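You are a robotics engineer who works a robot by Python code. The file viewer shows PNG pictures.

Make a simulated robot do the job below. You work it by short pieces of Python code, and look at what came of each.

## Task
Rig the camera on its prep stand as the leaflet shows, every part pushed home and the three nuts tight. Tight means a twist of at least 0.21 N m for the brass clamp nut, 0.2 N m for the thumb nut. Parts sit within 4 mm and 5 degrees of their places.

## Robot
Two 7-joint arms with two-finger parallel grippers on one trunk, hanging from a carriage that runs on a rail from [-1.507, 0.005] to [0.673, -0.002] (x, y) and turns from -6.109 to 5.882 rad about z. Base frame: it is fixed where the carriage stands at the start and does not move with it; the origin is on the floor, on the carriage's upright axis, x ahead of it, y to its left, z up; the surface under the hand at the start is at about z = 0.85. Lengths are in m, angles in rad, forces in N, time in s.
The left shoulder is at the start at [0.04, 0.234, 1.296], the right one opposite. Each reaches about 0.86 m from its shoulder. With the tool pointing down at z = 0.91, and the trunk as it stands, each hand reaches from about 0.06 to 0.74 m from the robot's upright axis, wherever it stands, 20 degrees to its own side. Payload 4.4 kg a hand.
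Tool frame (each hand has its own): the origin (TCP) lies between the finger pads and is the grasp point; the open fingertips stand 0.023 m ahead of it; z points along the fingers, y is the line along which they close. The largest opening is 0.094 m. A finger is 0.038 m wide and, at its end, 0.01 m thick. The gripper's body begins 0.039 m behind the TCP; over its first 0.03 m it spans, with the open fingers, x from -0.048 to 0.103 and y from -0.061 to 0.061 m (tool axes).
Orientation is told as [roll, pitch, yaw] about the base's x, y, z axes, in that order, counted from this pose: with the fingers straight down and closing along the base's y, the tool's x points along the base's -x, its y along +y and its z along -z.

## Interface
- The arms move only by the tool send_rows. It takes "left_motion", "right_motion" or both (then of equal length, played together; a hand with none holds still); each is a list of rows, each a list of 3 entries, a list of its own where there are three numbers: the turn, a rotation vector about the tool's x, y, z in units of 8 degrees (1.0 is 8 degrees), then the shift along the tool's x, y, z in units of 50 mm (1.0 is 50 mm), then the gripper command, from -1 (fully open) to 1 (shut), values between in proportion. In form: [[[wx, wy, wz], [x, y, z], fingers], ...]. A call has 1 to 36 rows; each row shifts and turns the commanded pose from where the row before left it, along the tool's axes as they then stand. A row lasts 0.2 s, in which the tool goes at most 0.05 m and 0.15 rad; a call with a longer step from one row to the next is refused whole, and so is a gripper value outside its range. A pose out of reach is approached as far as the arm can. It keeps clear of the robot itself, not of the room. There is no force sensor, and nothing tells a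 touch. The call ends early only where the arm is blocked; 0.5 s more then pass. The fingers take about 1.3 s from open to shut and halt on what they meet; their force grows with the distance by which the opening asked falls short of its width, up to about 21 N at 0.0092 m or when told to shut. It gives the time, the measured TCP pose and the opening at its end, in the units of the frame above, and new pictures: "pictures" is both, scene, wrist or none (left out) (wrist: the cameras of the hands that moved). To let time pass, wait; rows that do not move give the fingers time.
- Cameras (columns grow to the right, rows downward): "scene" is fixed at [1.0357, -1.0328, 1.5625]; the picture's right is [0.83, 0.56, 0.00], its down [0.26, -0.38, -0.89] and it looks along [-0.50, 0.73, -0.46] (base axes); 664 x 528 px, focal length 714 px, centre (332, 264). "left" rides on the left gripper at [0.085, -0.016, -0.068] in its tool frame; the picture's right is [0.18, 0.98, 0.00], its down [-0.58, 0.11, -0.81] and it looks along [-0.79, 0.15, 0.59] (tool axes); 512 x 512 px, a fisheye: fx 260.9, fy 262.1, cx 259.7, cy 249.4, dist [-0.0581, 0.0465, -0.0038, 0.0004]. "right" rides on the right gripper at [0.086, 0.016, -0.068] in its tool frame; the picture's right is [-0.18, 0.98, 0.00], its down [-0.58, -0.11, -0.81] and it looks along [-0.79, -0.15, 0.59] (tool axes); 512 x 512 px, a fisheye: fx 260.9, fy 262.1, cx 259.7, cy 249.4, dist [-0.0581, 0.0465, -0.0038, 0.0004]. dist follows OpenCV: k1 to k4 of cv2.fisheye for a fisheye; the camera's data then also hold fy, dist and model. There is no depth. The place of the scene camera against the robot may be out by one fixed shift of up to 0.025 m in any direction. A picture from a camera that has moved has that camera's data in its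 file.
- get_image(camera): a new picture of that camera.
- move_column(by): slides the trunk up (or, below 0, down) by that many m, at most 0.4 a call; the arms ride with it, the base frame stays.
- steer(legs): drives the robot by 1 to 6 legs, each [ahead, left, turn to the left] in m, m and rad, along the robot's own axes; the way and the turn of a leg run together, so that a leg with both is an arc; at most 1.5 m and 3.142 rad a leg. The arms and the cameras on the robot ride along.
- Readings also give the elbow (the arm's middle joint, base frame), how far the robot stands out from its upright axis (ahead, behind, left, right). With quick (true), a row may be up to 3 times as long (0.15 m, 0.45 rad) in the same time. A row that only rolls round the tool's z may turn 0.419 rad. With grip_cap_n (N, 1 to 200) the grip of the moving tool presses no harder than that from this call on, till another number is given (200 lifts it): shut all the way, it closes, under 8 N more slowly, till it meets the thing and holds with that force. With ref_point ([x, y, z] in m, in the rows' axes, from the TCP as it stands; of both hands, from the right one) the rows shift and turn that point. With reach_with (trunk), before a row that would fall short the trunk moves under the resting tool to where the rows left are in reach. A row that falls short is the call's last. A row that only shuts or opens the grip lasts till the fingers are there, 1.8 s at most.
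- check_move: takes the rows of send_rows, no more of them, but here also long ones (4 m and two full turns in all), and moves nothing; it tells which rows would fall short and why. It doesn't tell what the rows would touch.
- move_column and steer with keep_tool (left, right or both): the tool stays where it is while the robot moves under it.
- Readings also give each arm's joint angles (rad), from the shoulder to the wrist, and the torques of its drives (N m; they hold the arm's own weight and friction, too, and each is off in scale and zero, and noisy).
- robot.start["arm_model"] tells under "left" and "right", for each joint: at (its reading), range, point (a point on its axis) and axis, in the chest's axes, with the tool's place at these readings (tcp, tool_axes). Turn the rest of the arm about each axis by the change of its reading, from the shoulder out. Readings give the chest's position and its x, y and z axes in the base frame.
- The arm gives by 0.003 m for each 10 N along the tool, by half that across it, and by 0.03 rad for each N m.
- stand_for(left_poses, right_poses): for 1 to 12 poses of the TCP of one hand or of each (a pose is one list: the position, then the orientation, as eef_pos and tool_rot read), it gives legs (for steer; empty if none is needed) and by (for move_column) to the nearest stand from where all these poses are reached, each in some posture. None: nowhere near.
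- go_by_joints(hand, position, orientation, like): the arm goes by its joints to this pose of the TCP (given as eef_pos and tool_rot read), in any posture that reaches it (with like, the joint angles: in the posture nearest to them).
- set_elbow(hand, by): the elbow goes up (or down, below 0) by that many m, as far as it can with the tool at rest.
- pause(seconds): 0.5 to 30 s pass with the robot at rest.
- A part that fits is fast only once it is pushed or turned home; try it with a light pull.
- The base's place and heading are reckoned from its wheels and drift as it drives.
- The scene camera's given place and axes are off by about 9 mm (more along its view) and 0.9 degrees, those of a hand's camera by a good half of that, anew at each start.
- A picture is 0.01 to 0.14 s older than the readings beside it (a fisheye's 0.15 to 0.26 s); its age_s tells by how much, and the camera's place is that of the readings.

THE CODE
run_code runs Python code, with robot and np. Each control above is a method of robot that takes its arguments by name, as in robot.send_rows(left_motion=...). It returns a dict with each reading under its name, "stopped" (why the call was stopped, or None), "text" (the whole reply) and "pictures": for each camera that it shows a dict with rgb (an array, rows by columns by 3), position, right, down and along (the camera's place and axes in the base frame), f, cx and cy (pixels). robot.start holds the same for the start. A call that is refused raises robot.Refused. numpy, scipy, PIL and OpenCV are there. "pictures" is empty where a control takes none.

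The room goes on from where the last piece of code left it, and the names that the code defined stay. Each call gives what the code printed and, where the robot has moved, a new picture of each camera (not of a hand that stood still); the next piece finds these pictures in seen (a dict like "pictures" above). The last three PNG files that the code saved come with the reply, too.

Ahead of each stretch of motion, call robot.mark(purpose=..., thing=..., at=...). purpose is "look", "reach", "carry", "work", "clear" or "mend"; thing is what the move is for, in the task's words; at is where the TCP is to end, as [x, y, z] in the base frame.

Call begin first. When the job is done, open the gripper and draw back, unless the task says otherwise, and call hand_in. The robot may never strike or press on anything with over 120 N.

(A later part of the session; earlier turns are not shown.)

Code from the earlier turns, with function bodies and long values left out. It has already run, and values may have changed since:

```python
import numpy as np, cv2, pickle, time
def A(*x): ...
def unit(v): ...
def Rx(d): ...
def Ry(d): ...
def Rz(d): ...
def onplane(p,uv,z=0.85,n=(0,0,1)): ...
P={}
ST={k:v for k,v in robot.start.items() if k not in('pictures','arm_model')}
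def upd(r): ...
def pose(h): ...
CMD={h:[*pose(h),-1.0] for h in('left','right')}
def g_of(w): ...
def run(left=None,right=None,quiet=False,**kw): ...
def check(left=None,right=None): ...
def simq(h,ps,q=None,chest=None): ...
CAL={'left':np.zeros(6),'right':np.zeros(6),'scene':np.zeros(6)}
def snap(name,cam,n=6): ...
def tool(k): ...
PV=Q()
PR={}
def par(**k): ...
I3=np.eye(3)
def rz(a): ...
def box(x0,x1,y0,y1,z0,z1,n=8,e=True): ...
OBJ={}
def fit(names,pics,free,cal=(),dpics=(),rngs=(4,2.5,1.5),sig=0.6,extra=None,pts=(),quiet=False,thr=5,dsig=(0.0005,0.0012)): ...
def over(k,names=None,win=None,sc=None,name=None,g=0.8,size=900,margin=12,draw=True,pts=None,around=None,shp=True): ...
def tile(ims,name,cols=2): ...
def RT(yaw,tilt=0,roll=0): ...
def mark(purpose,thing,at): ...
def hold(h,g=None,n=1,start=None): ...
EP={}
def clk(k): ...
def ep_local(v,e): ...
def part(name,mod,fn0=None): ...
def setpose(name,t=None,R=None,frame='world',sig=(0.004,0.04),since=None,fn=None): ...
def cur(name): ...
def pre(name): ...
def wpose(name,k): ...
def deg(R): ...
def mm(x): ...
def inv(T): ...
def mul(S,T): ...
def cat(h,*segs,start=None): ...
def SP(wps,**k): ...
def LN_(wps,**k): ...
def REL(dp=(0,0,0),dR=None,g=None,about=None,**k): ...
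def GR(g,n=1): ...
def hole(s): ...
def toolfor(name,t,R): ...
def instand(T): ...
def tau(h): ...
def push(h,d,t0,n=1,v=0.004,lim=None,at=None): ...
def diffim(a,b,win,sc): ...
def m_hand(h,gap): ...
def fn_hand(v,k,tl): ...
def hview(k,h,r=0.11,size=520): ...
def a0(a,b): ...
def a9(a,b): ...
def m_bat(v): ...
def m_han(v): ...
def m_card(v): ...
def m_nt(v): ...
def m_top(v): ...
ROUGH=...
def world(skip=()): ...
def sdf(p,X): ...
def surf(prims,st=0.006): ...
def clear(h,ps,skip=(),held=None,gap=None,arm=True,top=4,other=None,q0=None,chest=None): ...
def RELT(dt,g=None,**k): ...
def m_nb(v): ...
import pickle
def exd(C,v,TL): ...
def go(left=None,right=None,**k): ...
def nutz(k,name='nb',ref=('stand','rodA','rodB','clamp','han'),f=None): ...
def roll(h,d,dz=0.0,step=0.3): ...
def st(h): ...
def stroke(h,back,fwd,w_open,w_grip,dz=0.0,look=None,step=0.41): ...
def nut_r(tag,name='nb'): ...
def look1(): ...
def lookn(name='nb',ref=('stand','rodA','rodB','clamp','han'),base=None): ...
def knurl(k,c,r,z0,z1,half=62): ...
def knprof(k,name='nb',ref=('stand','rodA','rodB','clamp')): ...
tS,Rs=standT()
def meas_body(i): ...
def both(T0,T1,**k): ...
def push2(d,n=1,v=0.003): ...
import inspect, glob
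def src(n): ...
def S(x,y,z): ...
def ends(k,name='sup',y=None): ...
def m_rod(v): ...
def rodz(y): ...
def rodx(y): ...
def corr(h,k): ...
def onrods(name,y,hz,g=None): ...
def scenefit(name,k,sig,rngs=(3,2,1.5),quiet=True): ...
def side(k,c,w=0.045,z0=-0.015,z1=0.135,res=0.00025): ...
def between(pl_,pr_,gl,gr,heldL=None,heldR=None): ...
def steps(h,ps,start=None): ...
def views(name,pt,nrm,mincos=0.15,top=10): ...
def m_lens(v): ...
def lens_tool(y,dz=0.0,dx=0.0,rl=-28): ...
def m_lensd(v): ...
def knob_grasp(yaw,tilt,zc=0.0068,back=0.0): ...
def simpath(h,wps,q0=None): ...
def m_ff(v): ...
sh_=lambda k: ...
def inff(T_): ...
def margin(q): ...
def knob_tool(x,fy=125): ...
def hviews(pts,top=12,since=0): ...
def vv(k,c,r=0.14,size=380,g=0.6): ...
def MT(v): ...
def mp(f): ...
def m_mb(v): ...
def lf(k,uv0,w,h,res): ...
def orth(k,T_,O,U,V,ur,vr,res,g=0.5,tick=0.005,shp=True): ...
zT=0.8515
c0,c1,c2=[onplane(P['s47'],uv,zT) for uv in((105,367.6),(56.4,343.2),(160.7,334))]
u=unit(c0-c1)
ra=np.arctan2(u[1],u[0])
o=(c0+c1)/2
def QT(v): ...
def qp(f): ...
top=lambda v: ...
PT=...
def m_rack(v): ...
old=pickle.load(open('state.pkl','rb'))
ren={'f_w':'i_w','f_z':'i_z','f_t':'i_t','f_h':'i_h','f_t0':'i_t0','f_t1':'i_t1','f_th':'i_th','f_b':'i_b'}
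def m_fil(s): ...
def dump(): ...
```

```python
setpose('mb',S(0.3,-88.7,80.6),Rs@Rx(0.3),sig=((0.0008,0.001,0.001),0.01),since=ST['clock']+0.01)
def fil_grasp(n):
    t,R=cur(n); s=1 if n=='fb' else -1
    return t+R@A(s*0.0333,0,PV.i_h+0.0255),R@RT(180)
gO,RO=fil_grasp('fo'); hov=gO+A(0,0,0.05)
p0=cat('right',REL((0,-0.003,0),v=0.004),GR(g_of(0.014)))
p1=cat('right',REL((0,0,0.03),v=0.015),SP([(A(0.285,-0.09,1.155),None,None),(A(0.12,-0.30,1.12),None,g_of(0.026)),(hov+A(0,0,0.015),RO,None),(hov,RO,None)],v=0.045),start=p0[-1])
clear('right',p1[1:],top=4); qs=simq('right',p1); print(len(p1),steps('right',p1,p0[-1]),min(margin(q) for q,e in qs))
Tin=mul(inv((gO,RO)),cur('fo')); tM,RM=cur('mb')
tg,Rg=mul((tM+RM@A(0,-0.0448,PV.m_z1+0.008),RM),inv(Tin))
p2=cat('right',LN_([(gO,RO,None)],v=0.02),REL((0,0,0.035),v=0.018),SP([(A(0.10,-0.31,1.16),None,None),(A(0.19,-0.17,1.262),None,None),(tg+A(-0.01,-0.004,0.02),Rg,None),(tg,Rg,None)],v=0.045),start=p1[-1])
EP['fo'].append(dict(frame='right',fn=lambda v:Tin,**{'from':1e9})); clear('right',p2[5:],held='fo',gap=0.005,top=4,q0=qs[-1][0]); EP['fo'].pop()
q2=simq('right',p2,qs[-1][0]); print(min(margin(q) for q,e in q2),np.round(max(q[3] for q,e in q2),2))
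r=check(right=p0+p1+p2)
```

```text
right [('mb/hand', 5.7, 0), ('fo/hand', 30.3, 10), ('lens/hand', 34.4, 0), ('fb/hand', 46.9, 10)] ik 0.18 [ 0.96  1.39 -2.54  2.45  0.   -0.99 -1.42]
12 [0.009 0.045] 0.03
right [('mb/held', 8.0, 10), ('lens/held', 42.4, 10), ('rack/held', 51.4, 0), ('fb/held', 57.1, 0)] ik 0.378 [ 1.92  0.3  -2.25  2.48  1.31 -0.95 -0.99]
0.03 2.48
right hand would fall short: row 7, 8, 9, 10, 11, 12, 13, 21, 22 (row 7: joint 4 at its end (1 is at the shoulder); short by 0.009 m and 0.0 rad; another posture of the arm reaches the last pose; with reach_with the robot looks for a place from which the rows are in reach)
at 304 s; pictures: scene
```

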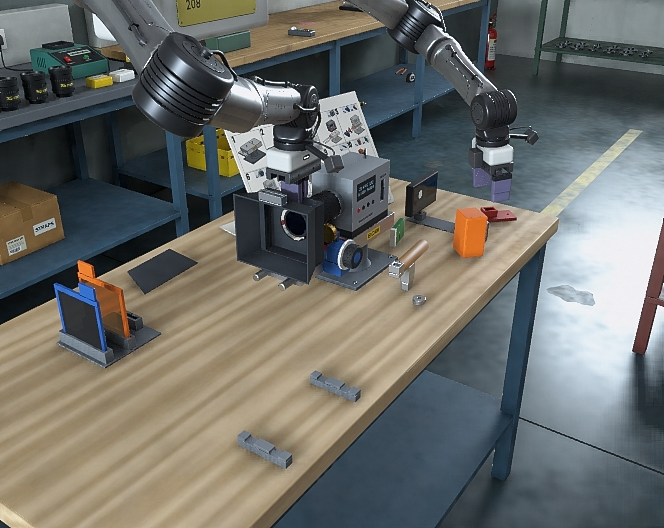

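```python
DZ=0.12; ch=(np.array(ST['chest position'])+A(0,0,DZ),np.array(ST['chest axes']).T)
s0=[p0[-1][0]+A(0,0,DZ),p0[-1][1],p0[-1][2]]
p1=cat('right',SP([(A(0.22,-0.20,1.17),None,g_of(0.026)),(hov+A(0.005,0.005,0.025),RO,None),(hov,RO,None)],v=0.045),start=s0)
clear('right',p1,top=4,chest=ch); qs=simq('right',p1,None,ch); print(len(p1),min(margin(q) for q,e in qs),max(e for q,e in qs))
p2=cat('right',LN_([(gO,RO,None)],v=0.02),REL((0,0,0.035),v=0.018),SP([(A(0.075,-0.335,1.12),None,None),(A(0.25,-0.24,1.255),None,None),(tg+A(0,-0.02,0.03),Rg,None),(tg,Rg,None)],v=0.045),start=p1[-1])
EP['fo'].append(dict(frame='right',fn=lambda v:Tin,**{'from':1e9})); clear('right',p2[5:],held='fo',gap=0.005,top=4,q0=qs[-1][0],chest=ch); EP['fo'].pop()
q2=simq('right',p2,qs[-1][0],ch); print(min(margin(q) for q,e in q2),np.round([q[3] for q,e in q2],2))
```

```text
right [('fo/hand', 30.3, 9), ('fb/hand', 46.9, 9), ('mb/hand', 51.7, 2), ('lens/hand', 116.4, 0)] ik 0.0 [ 0.7   1.1  -2.38  2.07 -0.07 -0.86 -1.18]
10 0.16 3.935953659496811e-05
right [('mb/held', 8.0, 11), ('lens/held', 42.4, 11), ('fb/held', 51.6, 0), ('rack/held', 53.5, 0)] ik 0.028 [ 1.27  0.49 -2.02  2.31  0.96 -1.34 -1.18]
0.03 [2.02 1.96 1.9  1.96 2.02 2.16 2.29 2.38 2.44 2.48 2.48 2.48 2.48 2.48 2.45 2.39 2.31]
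at 304 s; pictures: none, as the robot has not moved
```

```python
def fil_carry(tg,Rg,first):
    return SP([(first,None,None),(A(0.265,-0.285,1.15),None,None),(A(tg[0]+0.012,-0.17,1.262),None,None),(tg+A(0,-0.012,0.018),Rg,None),(tg,Rg,None)],v=0.045)
p2=cat('right',LN_([(gO,RO,None)],v=0.02),REL((0,0,0.035),v=0.018),fil_carry(tg,Rg,A(0.075,-0.338,1.06)),start=p1[-1])
EP['fo'].append(dict(frame='right',fn=lambda v:Tin,**{'from':1e9})); clear('right',p2[5:],held='fo',gap=0.005,top=5,q0=qs[-1][0],chest=ch); EP['fo'].pop()
q2=simq('right',p2,qs[-1][0],ch); print(min(margin(q) for q,e in q2),np.round([q[3] for q,e in q2],2))
```

```text
right [('mb/held', 5.5, 10), ('rack/held', 41.6, 0), ('lens/held', 42.4, 11), ('fb/held', 57.2, 0), ('fb/hand', 62.5, 0)] ik 0.0 [ 1.31  0.47 -2.07  2.31  0.96 -1.3  -1.16]
0.11 [2.02 1.96 1.9  1.96 2.02 2.12 2.18 2.21 2.22 2.22 2.23 2.29 2.35 2.39 2.41 2.38 2.31]
at 304 s; pictures: none, as the robot has not moved
```

```python
mark('clear','matte box',s0[0])
run(right=p0,quiet=True)
r=robot.move_column(by=DZ); upd(r); print(r['stopped'],ST['chest position'])
for h in CMD: CMD[h][0]=CMD[h][0]+A(0,0,DZ)
snap('r72','right',5); snap('l49','left',4)
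mark('reach','orange filter',gO)
go(right=p1)
snap('r73','right',5); snap('s49','scene',6)
fit(['stand','body','clamp','nb','rodA','rodB','sup','ff','lens','knob','mb'],['r72','s49'],[pre('mb')],dpics=['r72'],rngs=(6,3,2),dsig=(0.003,0.006))
print('mb',mm(instand(cur('mb'))[0]),deg(instand(cur('mb'))[1]))
fit(['rack','fb','fo'],['r73','s49','r64','r70'],['kx_','ky_','ka_','q_*','i_*'],dpics=['r73'],rngs=(6,3,2),dsig=(0.002,0.004))
print(mm(corr('right','r73')[0]),deg(corr('right','r73')[1]))
tile([over('r72',['mb','lens','ff'],win=(130,0,400,230),size=760),over('r73',['rack','fb','fo'],win=(100,0,420,290),size=720)],'a.png')
```

```text
None [0.0002, 0.0003, 1.6052]
t 310.5 chest [0.0002, 0.0004, 1.6055]
right pos [ 0.0568 -0.3491  1.0458] err mm [-0.3 -1.1 -1.7] deg [ 0.46  0.05 -0.18] gap 0.0257 
   q [0.527, 1.164, -2.157, 2.07, -0.028, -0.841, -1.325] tau [3.09, 11.38, -0.26, 4.79, 0.08, -0.14, -0.03] elbow [0.1125, -0.5707, 1.4462]
mb3_x=-0.5(0.2) mb3_y=1.3(0.4) mb3_z=-1.6(0.2) mb3_rx=-3.5(2.7) mb3_ry=1.5(1.7) mb3_rz=0.4(2.1)
r72 [ 0.5  1.8 -2.3  2.3  3.8 -7.1]; n {'r72': 589, 's49': 617} rms 0.57
mb [ -0.2 -87.4  79. ] [0.1  0.09 0.02]
kx_=90.1(0.2) ky_=-411.4(0.3) ka_=-5.6(1.7) q_w=67.0(0.3) q_l=129.1(0.6) q_t=0.9(0.8) q_bw=60.9(0.3) q_bd=8.6(0.1) q_bh=26.3(0.4) q_y1=12.9(0.4) q_y2=63.0(0.4) q_y3=112.8(0.4) q_sw=25.4(0.2) i_w=56.4(0.2) i_z=3.9(1.3) i_t=2.3(0.1) i_h=116.7(1.3) i_t0=14.5(0.2) i_t1=51.5(0.3) i_th=24.1(0.2) i_b=7.0(3.0)
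r73 [-1.8  1.   0.5  2.1 -0.9  0.7]; n {'r73': 214, 's49': 278, 'r64': 167, 'r70': 179} rms 0.55
[-1.9 -0.1 -0.4] [ 0.57  0.03 -0.13]
at 310 s; pictures: scene, right, left, a.png
```

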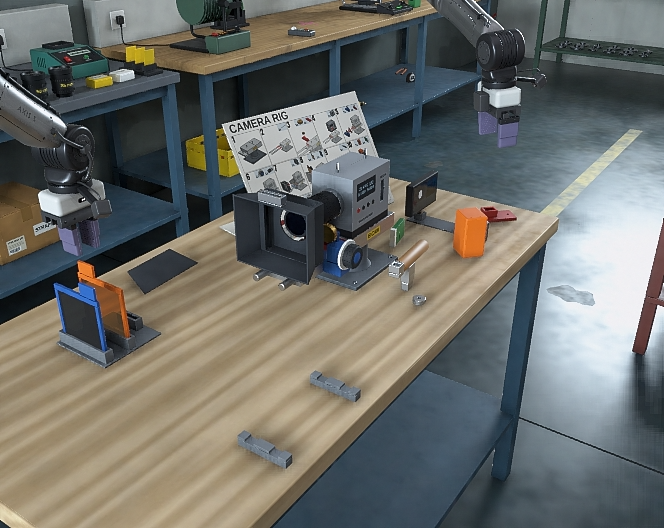

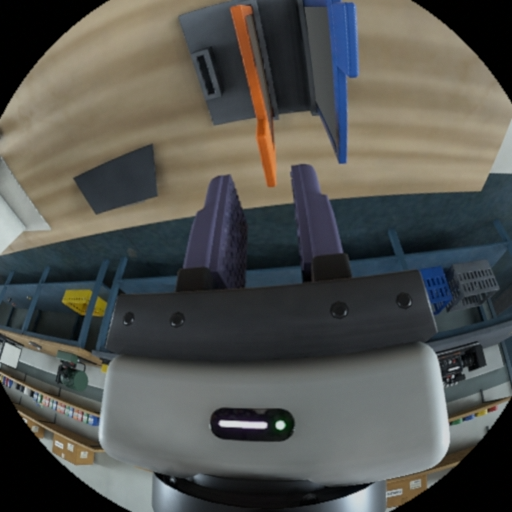

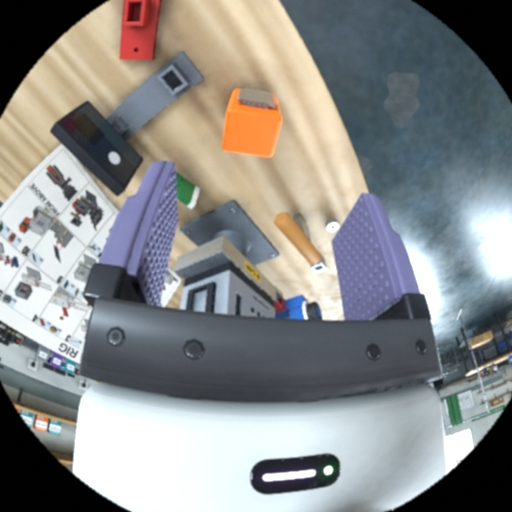

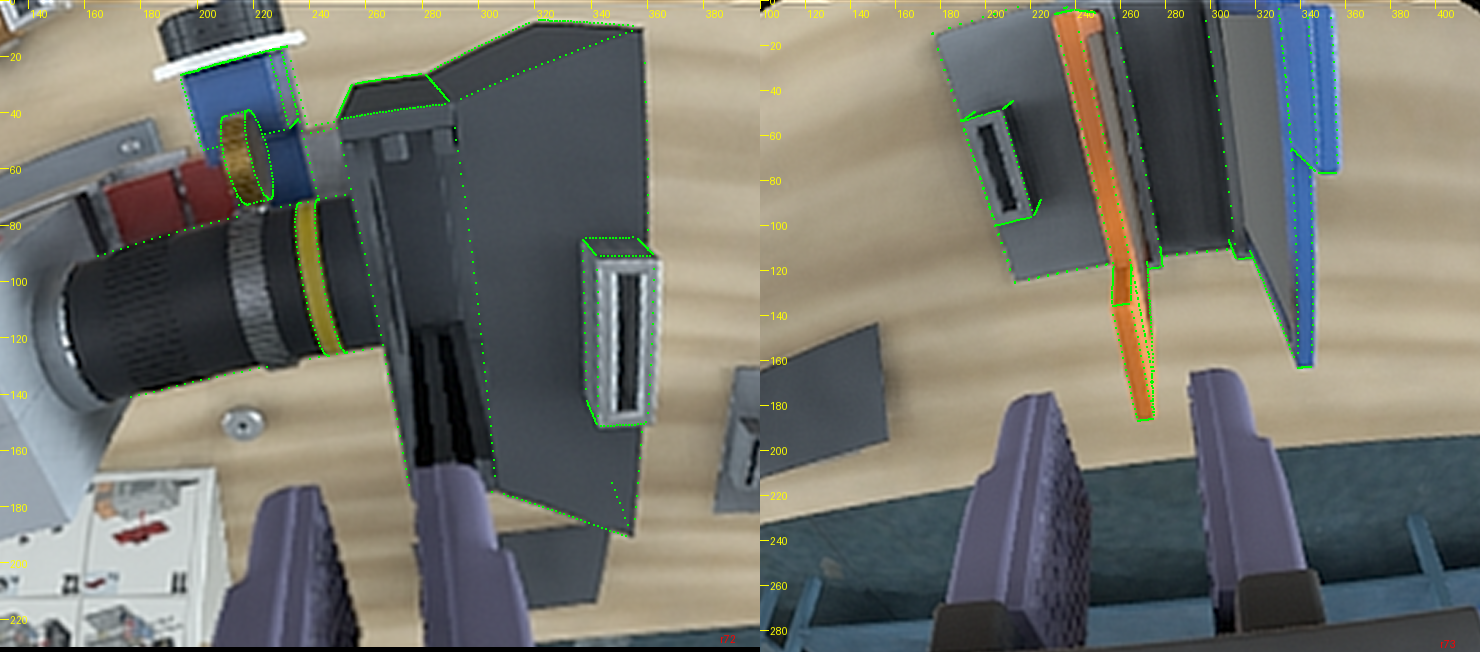

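```python
gO,RO=fil_grasp('fo'); dT,dR=corr('right','r73')
r=run(right=cat('right',LN_([(gO-dT,dR.T@RO,g_of(0.018))],v=0.018)),quiet=True)
run(right=hold('right',1.0)); snap('r74','right',4)
fit(['rack','fb'],['r74'],[],dpics=['r74'],rngs=(6,3,2),dsig=(0.002,0.006))
f=setpose('fo',*mul(inv(tool('r74')),cur('fo')),frame='right',sig=(0.001,0.01),since=clk('r74'))
fit(['fo'],['r74'],[f],rngs=(5,3,2)); print(mm(cur('fo')[0]),deg(RT(180)@cur('fo')[1]))
tM,RM=cur('mb')
tg,Rg=toolfor('fo',tM+RM@A(0,-0.0448,PV.m_z1+0.010),RM)
def fil_carry(tg,Rg,first):
    return SP([(first,None,None),(A(0.265,-0.29,1.16),None,None),(A(tg[0]+0.012,-0.18,1.275),None,None),(tg+A(0,-0.012,0.026),Rg,None),(tg,Rg,None)],v=0.045)
p2=cat('right',REL((0,0,0.036),v=0.012),fil_carry(tg,Rg,A(0.075,-0.338,1.06)))
clear('right',p2[3:],held='fo',gap=0.005,top=4); q2=simq('right',p2); print(min(margin(q) for q,e in q2),len(p2))
tile([over('r74',['fo','rack','fb'],win=(150,0,400,290),size=760)],'a.png')
```

```text
t 312.1 chest [0.0002, 0.0003, 1.6055]
right pos [ 0.0588 -0.3482  0.9976] err mm [-0.3 -0.  -0.4] deg [ 0.11 -0.08 -0.18] gap 0.0056 
   q [0.473, 1.056, -2.131, 1.904, -0.035, -0.798, -1.276] tau [2.88, 12.1, -0.32, 3.95, 0.04, -0.06, 0.0] elbow [0.1193, -0.5466, 1.4129]

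r74 [-1.8  1.2 -0.8  1.1 -2.7  0.9]; n {'r74': 152} rms 0.47
fo1_x=0.0(0.3) fo1_y=-0.4(0.3) fo1_z=-0.7(0.2) fo1_rx=-2.2(2.5) fo1_ry=4.3(2.7) fo1_rz=-8.9(2.4)
n {'r74': 58} rms 0.52
[ 33.3  -0.8 142.5] [0.35 0.02 0.58]
right [('mb/held', 10.0, 11), ('lens/held', 42.0, 11), ('rack/held', 43.9, 0), ('fb/held', 56.9, 0)] ik 0.0 [ 1.1   0.53 -1.85  2.3   0.93 -1.49 -1.27]
0.08 15
at 312 s; pictures: scene, right, a.png
```

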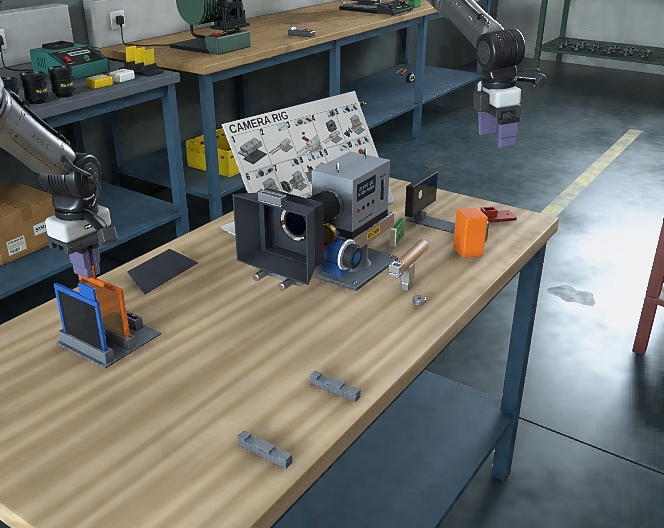

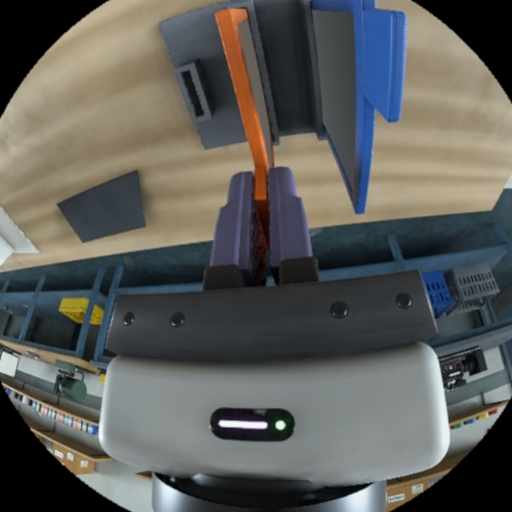

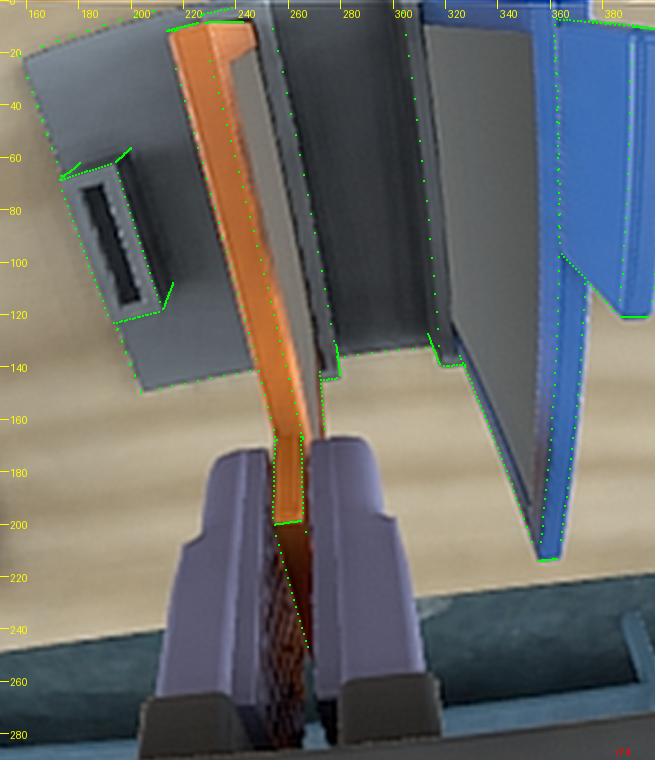

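```python
PV['i_t']=0.0028; PR['i_t']=(0.0028,0.0001)
e_=EP['fo'][-1]; t_,R_=cur('fo'); f=setpose('fo',A(t_[0],0,t_[2]),RT(180).T,frame='right',sig=((0.001,0.0005,0.001),(0.003,0.01,0.003)),since=clk('r74'))
tg,Rg=toolfor('fo',tM+RM@A(0,-0.0448,PV.m_z1+0.010),RM)
p2=cat('right',REL((0,0,0.036),v=0.012),fil_carry(tg,Rg,A(0.075,-0.338,1.06)))
mark('carry','orange filter',tg)
go(right=p2)
snap('r75','right',5); snap('s50','scene',6)
fit(['fo'],['r75'],[f],rngs=(4,2)); print(mm(cur('fo')[0]),deg(RT(180)@cur('fo')[1]))
fit(['stand','body','ff','lens','knob','mb','rodA','rodB'],['r75'],[],dpics=['r75'],rngs=(6,3,2),dsig=(0.003,0.006))
def inmb(T_): e=mul(inv(cur('mb')),T_); return mm(e[0]),deg(e[1])
print('hand',inmb(wpose('fo','r75')),'cmd',inmb(mul(tuple(CMD['right'][:2]),cur('fo'))))
print('scene',inmb(scenefit('fo','s50',((0.002,0.002,0.001),0.005))))
tile([over('r75',['mb','fo','lens','ff'],win=(180,0,380,200),size=760),over('s50',['mb','fo'],around=(S(0,-130,270),0.11),size=720)],'a.png')
```

```text
t 315.8 chest [-0.0001, 0.0003, 1.6054]
right pos [ 0.2713 -0.0834  1.2405] err mm [ 0.9 -0.7  2.6] deg [ 0.07 -0.03 -0.12] gap 0.0055 
   q [1.094, 0.541, -1.826, 2.309, 0.932, -1.497, -1.288] tau [15.48, 2.35, 6.37, 4.48, 0.01, -0.14, 0.0] elbow [0.3364, -0.4012, 1.4456]
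fo1_x=-0.3(0.3) fo1_y=0.4(0.1) fo1_z=0.2(0.2) fo1_rx=-4.1(1.2) fo1_ry=-2.7(2.5) fo1_rz=-1.3(1.7)
n {'r75': 77} rms 0.51
[ 33.    0.4 142.6] [-0.24  0.16  0.07]

r75 [-0.   3.3 -1.2 -0.3  2.2 -9.5]; n {'r75': 399} rms 0.59
hand (array([  0.1, -42.6, 166.7]), array([-0.21,  0.26, -0.58])) cmd (array([ -0.3, -45.2, 164.7]), array([-0.24,  0.16,  0.07]))
scene (array([ -0. , -43.2, 166.9]), array([-0.21, -0.03, -0.59]))
at 316 s; pictures: scene, right, a.png
```

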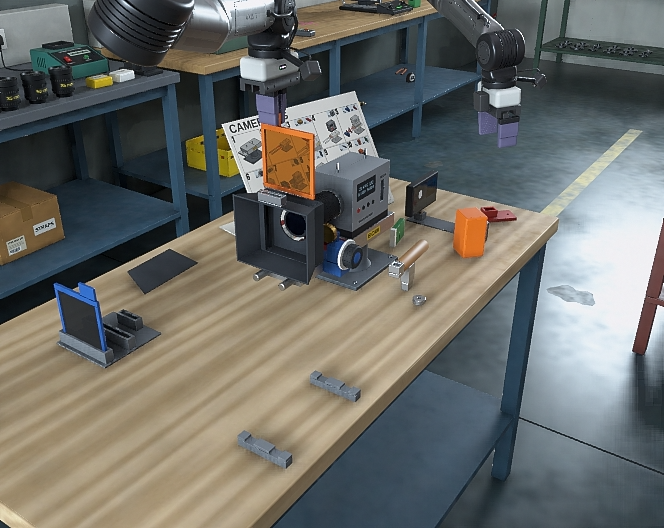

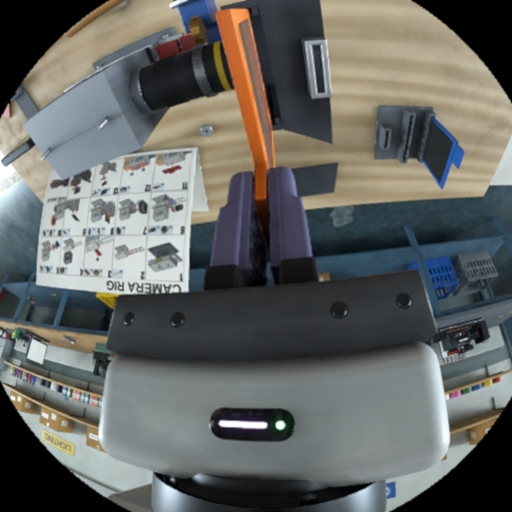

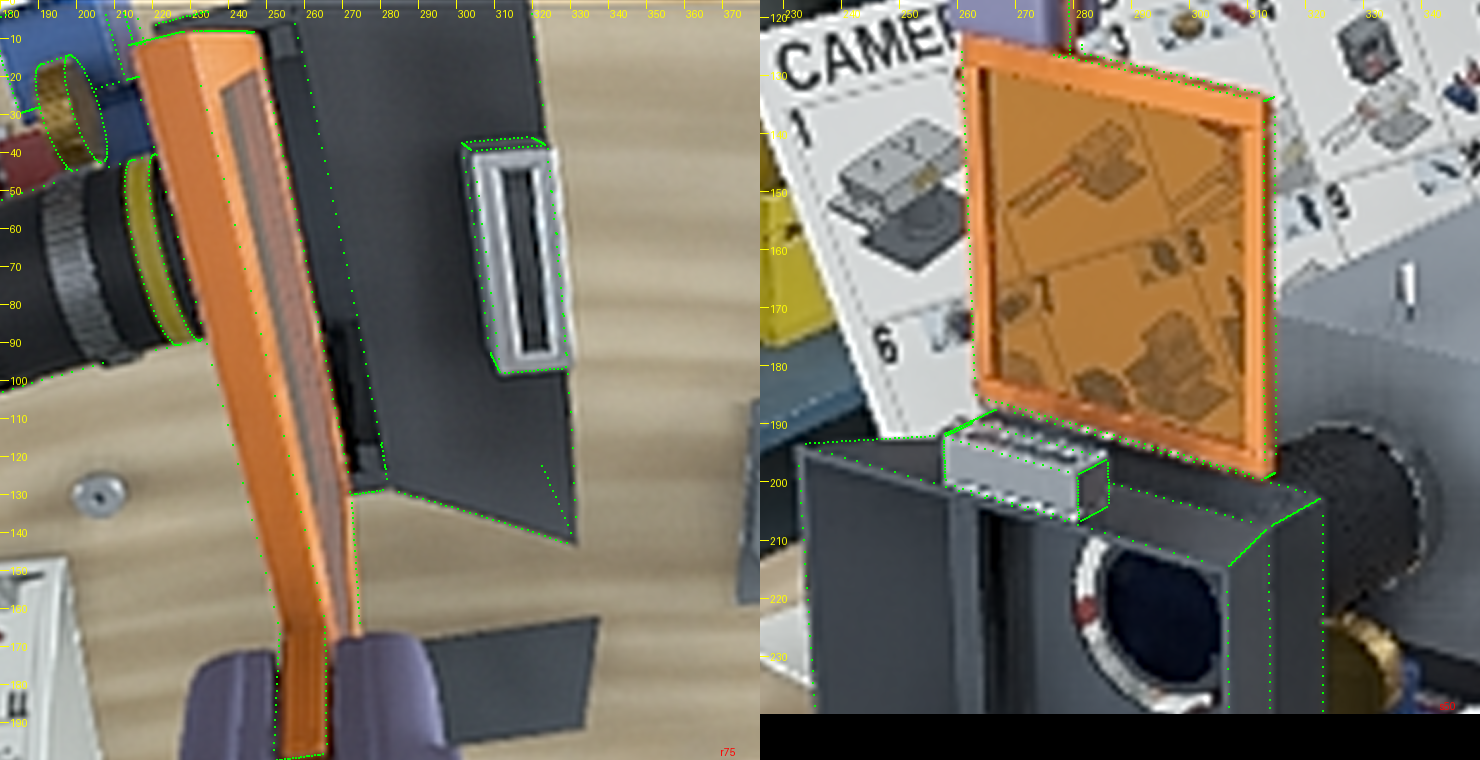

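```python
tile([orth(k,wpose('mb',k),(0,0,PV.m_z1),(0,-1,0),(-1,0,0),(0.022,0.058),(-0.066,-0.04),0.00007,g=0.5,tick=0.002) for k in('r65','r67','r71')]+[orth(k,wpose('mb',k),(0,0,PV.m_z1),(0,-1,0),(-1,0,0),(0.022,0.058),(0.04,0.066),0.00007,g=0.4,tick=0.002) for k in('r72','r75')]+[orth('r72',wpose('mb','r72'),(0,0,PV.m_z1),(0,-1,0),(-1,0,0),(0.022,0.058),(-0.066,-0.04),0.00007,g=0.5,tick=0.002)],'a.png',3)
for k in('r65','r71','r72','r75'): T_=wpose('mb',k); print(k,mm(T_[1].T@(P[k]['position']-T_[0])))
```

```text
r65 [ 85.7 -38.7 222. ]
r71 [ 84.5 -37.9 225.6]
r72 [ 86.3 -40.2 348.3]
r75 [ 54.6 -56.1 383.2]
at 316 s; pictures: a.png
```

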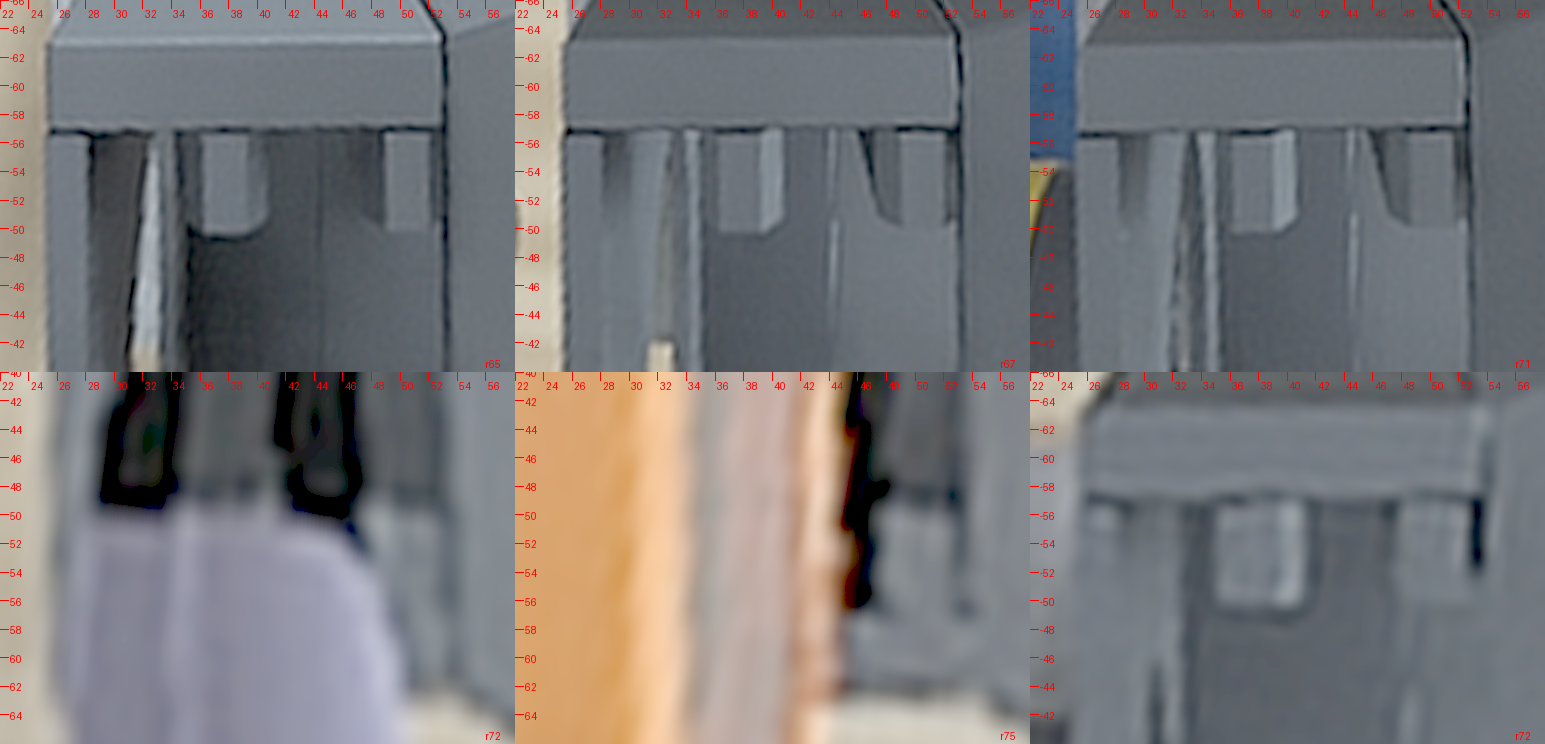

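```python
bo=wpose('fo','r75')[0]
mark('carry','orange filter',CMD['right'][0]-A(0,0,0.126))
run(right=cat('right',REL((0,-0.0013,-0.007),Rz(0.58)@Rx(0.2)@Ry(-0.12),about=bo,v=0.008)),quiet=True); t0=tau('right'); st('right')
go(right=cat('right',REL((0,0,-0.0105),v=0.0035)),quiet=True); st('right')
snap('r76','right',4); snap('s51','scene',5)
fit(['fo'],['r76'],[pre('fo')],rngs=(4,2),quiet=True); print(mm(cur('fo')[0]),deg(RT(180)@cur('fo')[1]))
fit(['stand','body','ff','lens','knob','mb','rodA','rodB'],['r76'],[],dpics=['r76'],rngs=(6,3,2),dsig=(0.003,0.006))
print('hand',inmb(wpose('fo','r76')),'scene',inmb(scenefit('fo','s51',((0.001,0.001,0.003),0.005))))
tile([over('r76',['mb','fo'],win=(220,0,340,150),size=700,draw=False,g=0.5),over('s51',['mb','fo'],around=(S(0,-130,240),0.07),size=700,draw=False,g=0.6)],'a.png')
```

```text
z [ 271.5  -84.8 1232.6] err [1.3 0.1 1.8] [-0.19  0.26 -0.24] F [0. 0. 0.] q7 -1.306 tau7 0.02 gap 0.0055 t 316.3
z [ 272.9  -85.5 1222.4] err [ 2.7 -0.6  2.1] [-0.24 -0.03 -0.23] F [-0.6 -1.3  0.3] q7 -1.318 tau7 -0.05 gap 0.0055 t 317.3
[ 33.    0.  142.7] [-0.09  0.2   0.02]

r76 [ 0.   2.4 -1.   1.3  5.8 -8. ]; n {'r76': 410} rms 0.6
hand (array([  0.2, -44.4, 148. ]), array([ 0.04,  0.43, -0.12])) scene (array([  0.1, -44.4, 148.1]), array([ 0.09,  0.3 , -0.13]))
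at 317 s; pictures: scene, right, a.png
```

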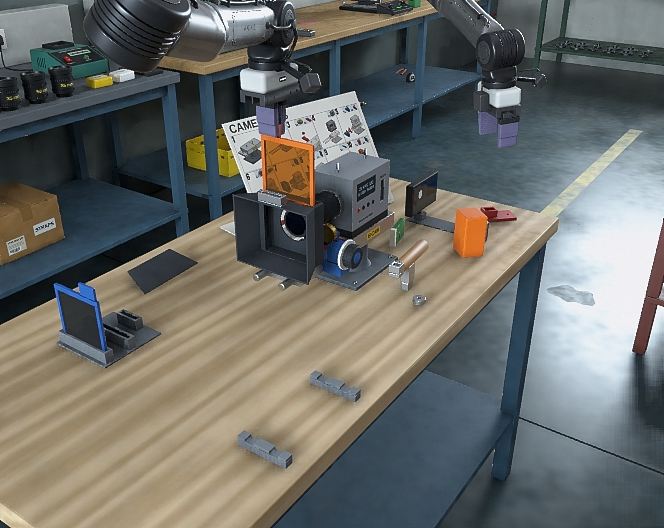

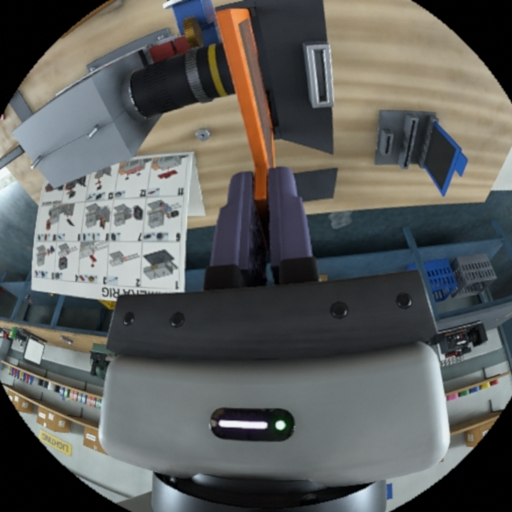

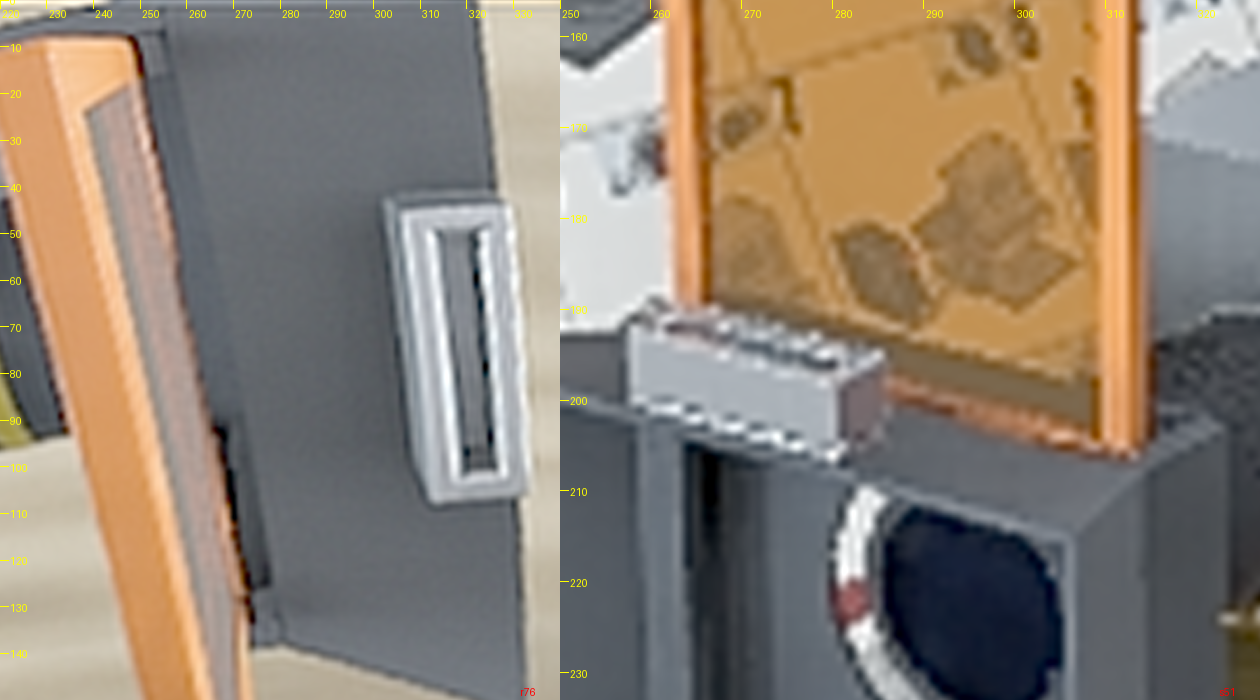

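```python
def sink(h,stages,lim=0.004,d=(0,0,-1),first=None):
    d=unit(d); e0=pose(h)[0]-CMD[h][0]
    for i,(L,v) in enumerate(stages):
        seg_=REL(d*L,v=v) if(i or first is None) else REL(d*L,first[0],about=first[1],v=v)
        r=run(**{h:cat(h,seg_)},quiet=True); st(h)
        if r['stopped'] or -(pose(h)[0]-CMD[h][0]-e0)@d>lim: return False
    return True
ok=sink('right',[(0.03,0.015),(0.068,0.023)],first=(Ry(-0.33),wpose('fo','r76')[0]))
t0=tau('right')
if ok: push('right',(0,0,-0.004),t0,n=4,v=0.004,lim=7)
run(right=hold('right'),quiet=True)
snap('r77','right',4); snap('s52','scene',5)
fit(['fo'],['r77'],[pre('fo')],rngs=(4,2),quiet=True); print(mm(cur('fo')[0]),deg(RT(180)@cur('fo')[1]))
fit(['stand','body','ff','lens','knob','mb','rodA','rodB'],['r77'],[],dpics=['r77'],rngs=(6,3,2),dsig=(0.003,0.006))
print('hand',inmb(wpose('fo','r77')))
tile([over('r77',['mb','fo'],win=(150,0,450,280),size=700,draw=False,g=0.6),over('s52',['mb','fo'],around=(S(0,-130,190),0.11),size=700,draw=False,g=0.6)],'a.png')
```

```text
z [ 270.5  -85.9 1190.9] err [ 1.2 -1.   0.8] [ 0.04  0.36 -0.29] F [ 0.3 -0.7  0.5] q7 -1.337 tau7 -0.02 gap 0.0055 t 318.3
z [ 270.3  -85.  1121.4] err [ 1.  -0.1 -0.7] [ 0.1   0.19 -0.11] F [ 1.5  0.2 -2.1] q7 -1.388 tau7 0.01 gap 0.0055 t 319.2
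pos [ 270.7  -84.  1117.1] err [ 1.4  0.9 -1. ] [ 0.1   0.19 -0.23] F [ 0.1 -0.3  1.8] gap 0.0055
pos [ 268.6  -84.1 1115.7] err [-0.7  0.8  1.6] [ 0.04  0.19 -0.29] F [-0.6 -2.9  8.7] gap 0.0055
[ 33.2   0.  142.6] [-0.06  0.11 -0.12]

r77 [ 0.2  2.3 -0.8  7.5  1.  -7.7]; n {'r77': 320} rms 0.68
hand (array([ -0.7, -43.2,  42.3]), array([ 0.53, -0.1 , -0.27]))
at 321 s; pictures: scene, right, a.png
```

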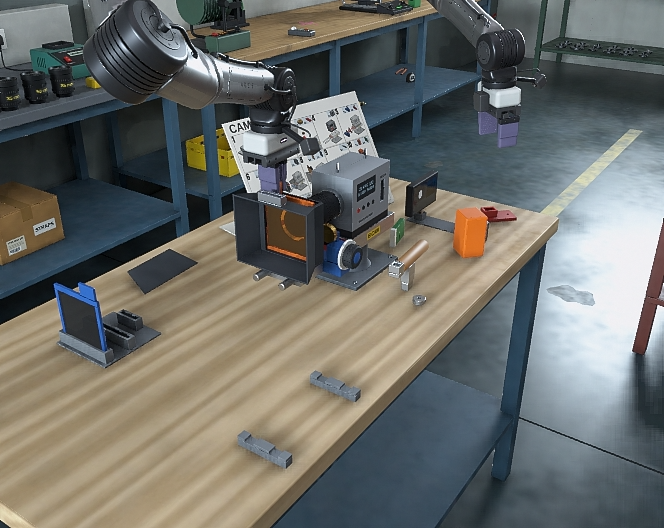

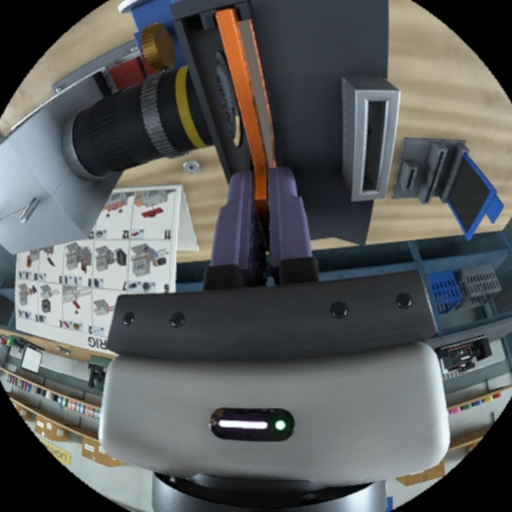

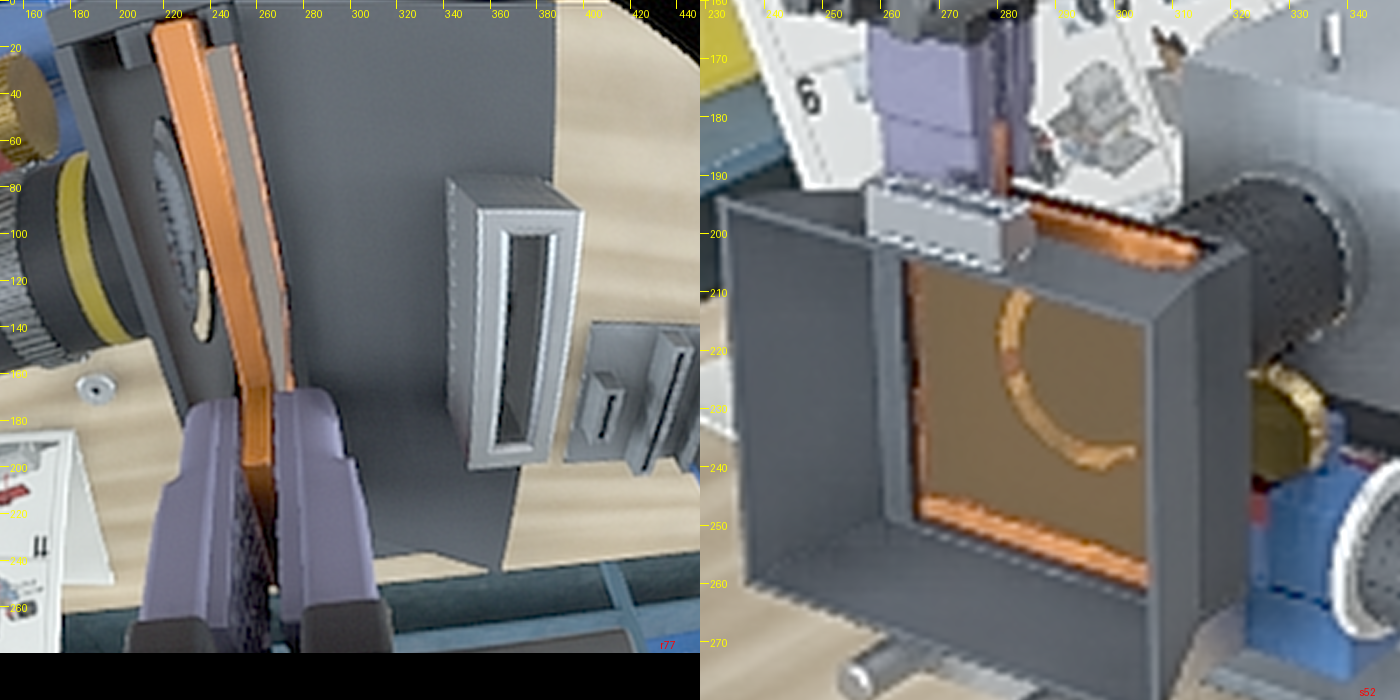

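```python
def inmb_fn(name,t,R=I3): setpose(name,since=ST['clock']+0.01,fn=lambda v:mul(ep_local(v,EP['mb'][-1]),(np.asarray(t,float),R)))
inmb_fn('fo',(0,-0.0441,0.0422))
gB,RB_=fil_grasp('fb'); hov=gB+A(0.001,0,0.045)
p0=cat('right',REL((0,0,0.002),v=0.004),GR(g_of(0.018)))
p1=cat('right',REL((0,0,0.034),v=0.017),SP([(A(0.262,-0.12,1.175),None,None),(A(0.19,-0.27,1.13),None,g_of(0.026)),(hov+A(0.003,0.005,0.02),RB_,None),(hov,RB_,None)],v=0.045),start=p0[-1])
clear('right',p0[1:]+p1,top=4); qs=simq('right',p1); print(len(p1),min(margin(q) for q,e in qs))
mark('clear','orange filter',p1[1][0]); run(right=p0,quiet=True)
mark('reach','blue filter',gB); go(right=p1)
snap('r78','right',5); snap('s53','scene',6)
fit(['rack','fb'],['r78'],[],dpics=['r78'],rngs=(6,3,2),dsig=(0.002,0.004))
print(mm(corr('right','r78')[0]),deg(corr('right','r78')[1]))
tile([over('r78',['rack','fb'],win=(100,0,420,290),size=720),over('s53',['mb','fo'],around=(S(0,-130,190),0.11),size=700)],'a.png')
```

```text
right [('fo/hand', 3.0, 0), ('mb/hand', 7.6, 0), ('fb/hand', 25.5, 11), ('lens/hand', 36.9, 0)] ik 0.0 [ 0.72  1.22 -2.2   1.97  0.2  -0.67 -1.52]
11 0.21
t 324.6 chest [0.0, 0.0002, 1.6051]
right pos [ 0.1244 -0.3971  1.0418] err mm [-0.1  1.6 -0.9] deg [ 0.17  0.34 -0.06] gap 0.0256 
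   q [0.677, 1.225, -2.14, 1.969, 0.22, -0.674, -1.553] tau [4.26, 12.01, 1.27, 3.73, -0.01, -0.12, 0.05] elbow [0.1219, -0.5773, 1.4774]

r78 [-1.1  1.1  0.1  4.9 -1.4 -0.4]; n {'r78': 232} rms 0.63
[-2.3  3.1 -0.3] [ 0.47  0.24 -0.12]
at 325 s; pictures: scene, right, a.png
```

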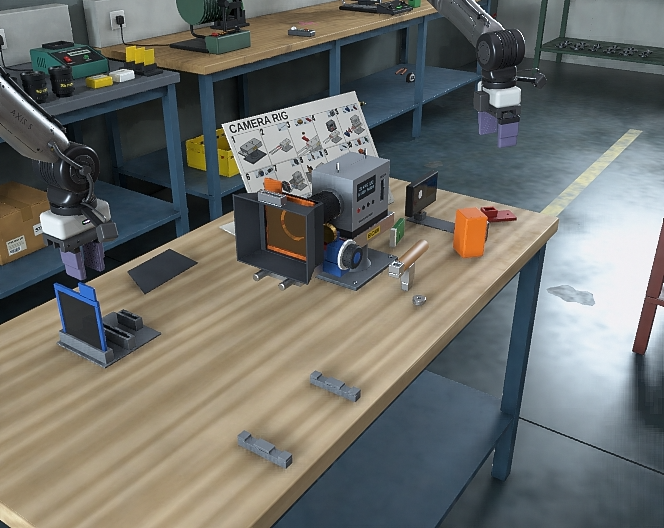

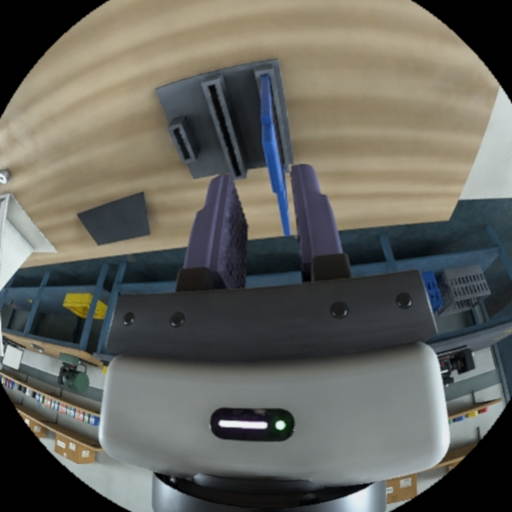

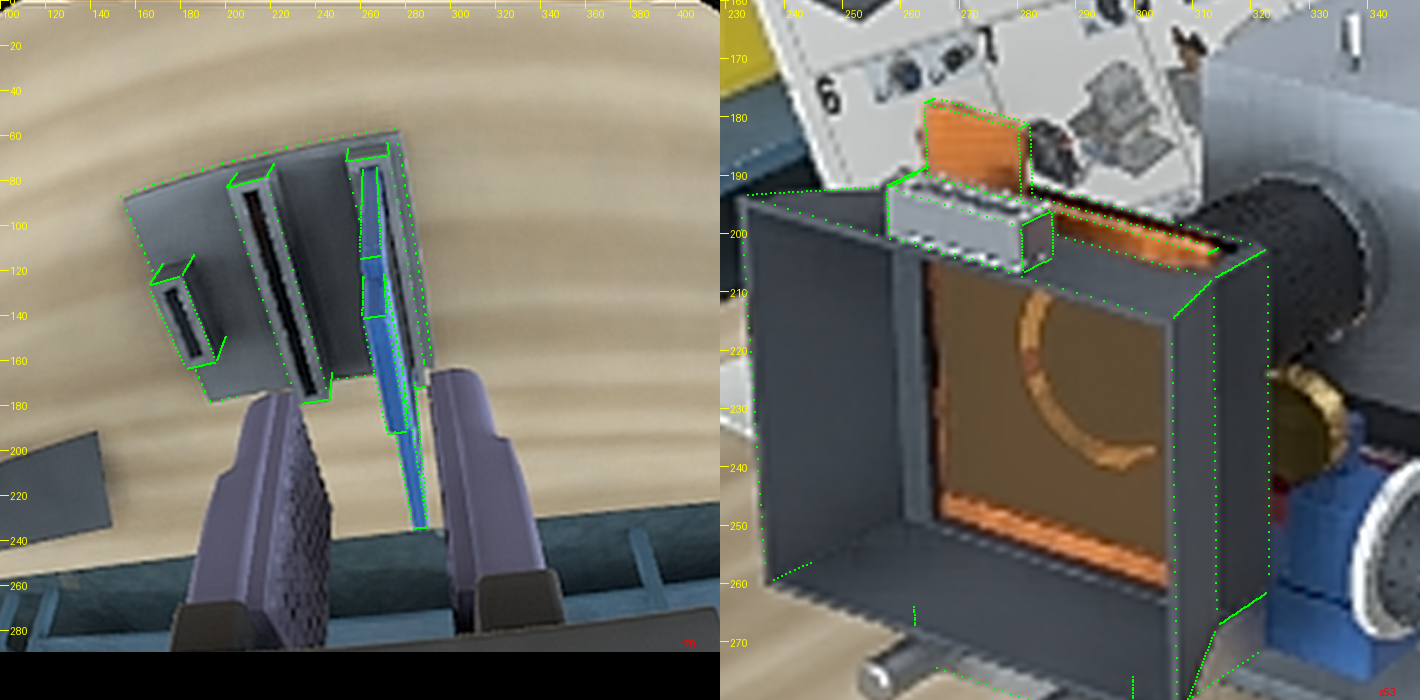

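```python
dT,dR=corr('right','r78')
r=run(right=cat('right',LN_([(gB-dT,dR.T@RB_,g_of(0.018))],v=0.018)),quiet=True)
run(right=hold('right',1.0)); snap('r79','right',4)
fit(['rack'],['r79'],[],dpics=['r79'],rngs=(6,3,2),dsig=(0.002,0.006))
t_,R_=mul(inv(tool('r79')),cur('fb')); print(mm(t_))
f=setpose('fb',A(t_[0],0,t_[2]),RT(180).T,frame='right',sig=((0.001,0.0005,0.001),(0.003,0.01,0.003)),since=clk('r79'))
fit(['fb'],['r79'],[f],rngs=(4,2),quiet=True); print(mm(cur('fb')[0]),deg(RT(180)@cur('fb')[1]))
tM,RM=cur('mb')
tg,Rg=toolfor('fb',tM+RM@A(0,-0.032,PV.m_z1+0.010),RM@Rz(0.5)); tg=tg-A(0.0003,0.002,0.002)
p2=cat('right',REL((0,0,0.036),v=0.012),SP([(A(0.145,-0.385,1.065),None,None),(A(0.32,-0.29,1.17),None,None),(A(tg[0]+0.003,-0.18,1.28),None,None),(tg+A(0,-0.001,0.04),Rg,None),(tg+A(0,0,0.015),Rg,None)],v=0.045,rad=0.04),LN_([(tg,Rg,None)],v=0.015))
clear('right',p2[3:],held='fb',gap=0.005,top=4); q2=simq('right',p2); print(min(margin(q) for q,e in q2),len(p2),[mm(p[0]-tg) for p in p2[-5:]])
```

```text
t 326.4 chest [0.0, 0.0002, 1.6051]
right pos [ 0.1251 -0.4005  0.998 ] err mm [-0.7  1.4  0. ] deg [ 0.42  0.18 -0.18] gap 0.0057 
   q [0.606, 1.127, -2.114, 1.813, 0.182, -0.614, -1.491] tau [4.79, 12.05, 0.99, 2.94, 0.09, -0.04, -0.02] elbow [0.1313, -0.5604, 1.4442]

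r79 [-3.4  2.2 -0.9  0.3 -4.1 -6.1]; n {'r79': 109} rms 0.59
[-31.8   0.9 142.1]
[-32.1  -0.1 141.9] [-0.06 -0.17 -0.02]
right [('fo/held', 4.1, 13), ('mb/held', 8.0, 13), ('lens/held', 36.1, 13), ('rack/held', 44.8, 0)] ik 0.0 [ 1.2   0.51 -1.84  2.13  1.05 -1.38 -1.43]
0.22 17 [array([   2.5, -100.5,   43.1]), array([  1.6, -58.8,  42.6]), array([  0.4, -16.7,  40.6]), array([ 0.,  0., 15.]), array([0., 0., 0.])]
at 326 s; pictures: scene, right
```

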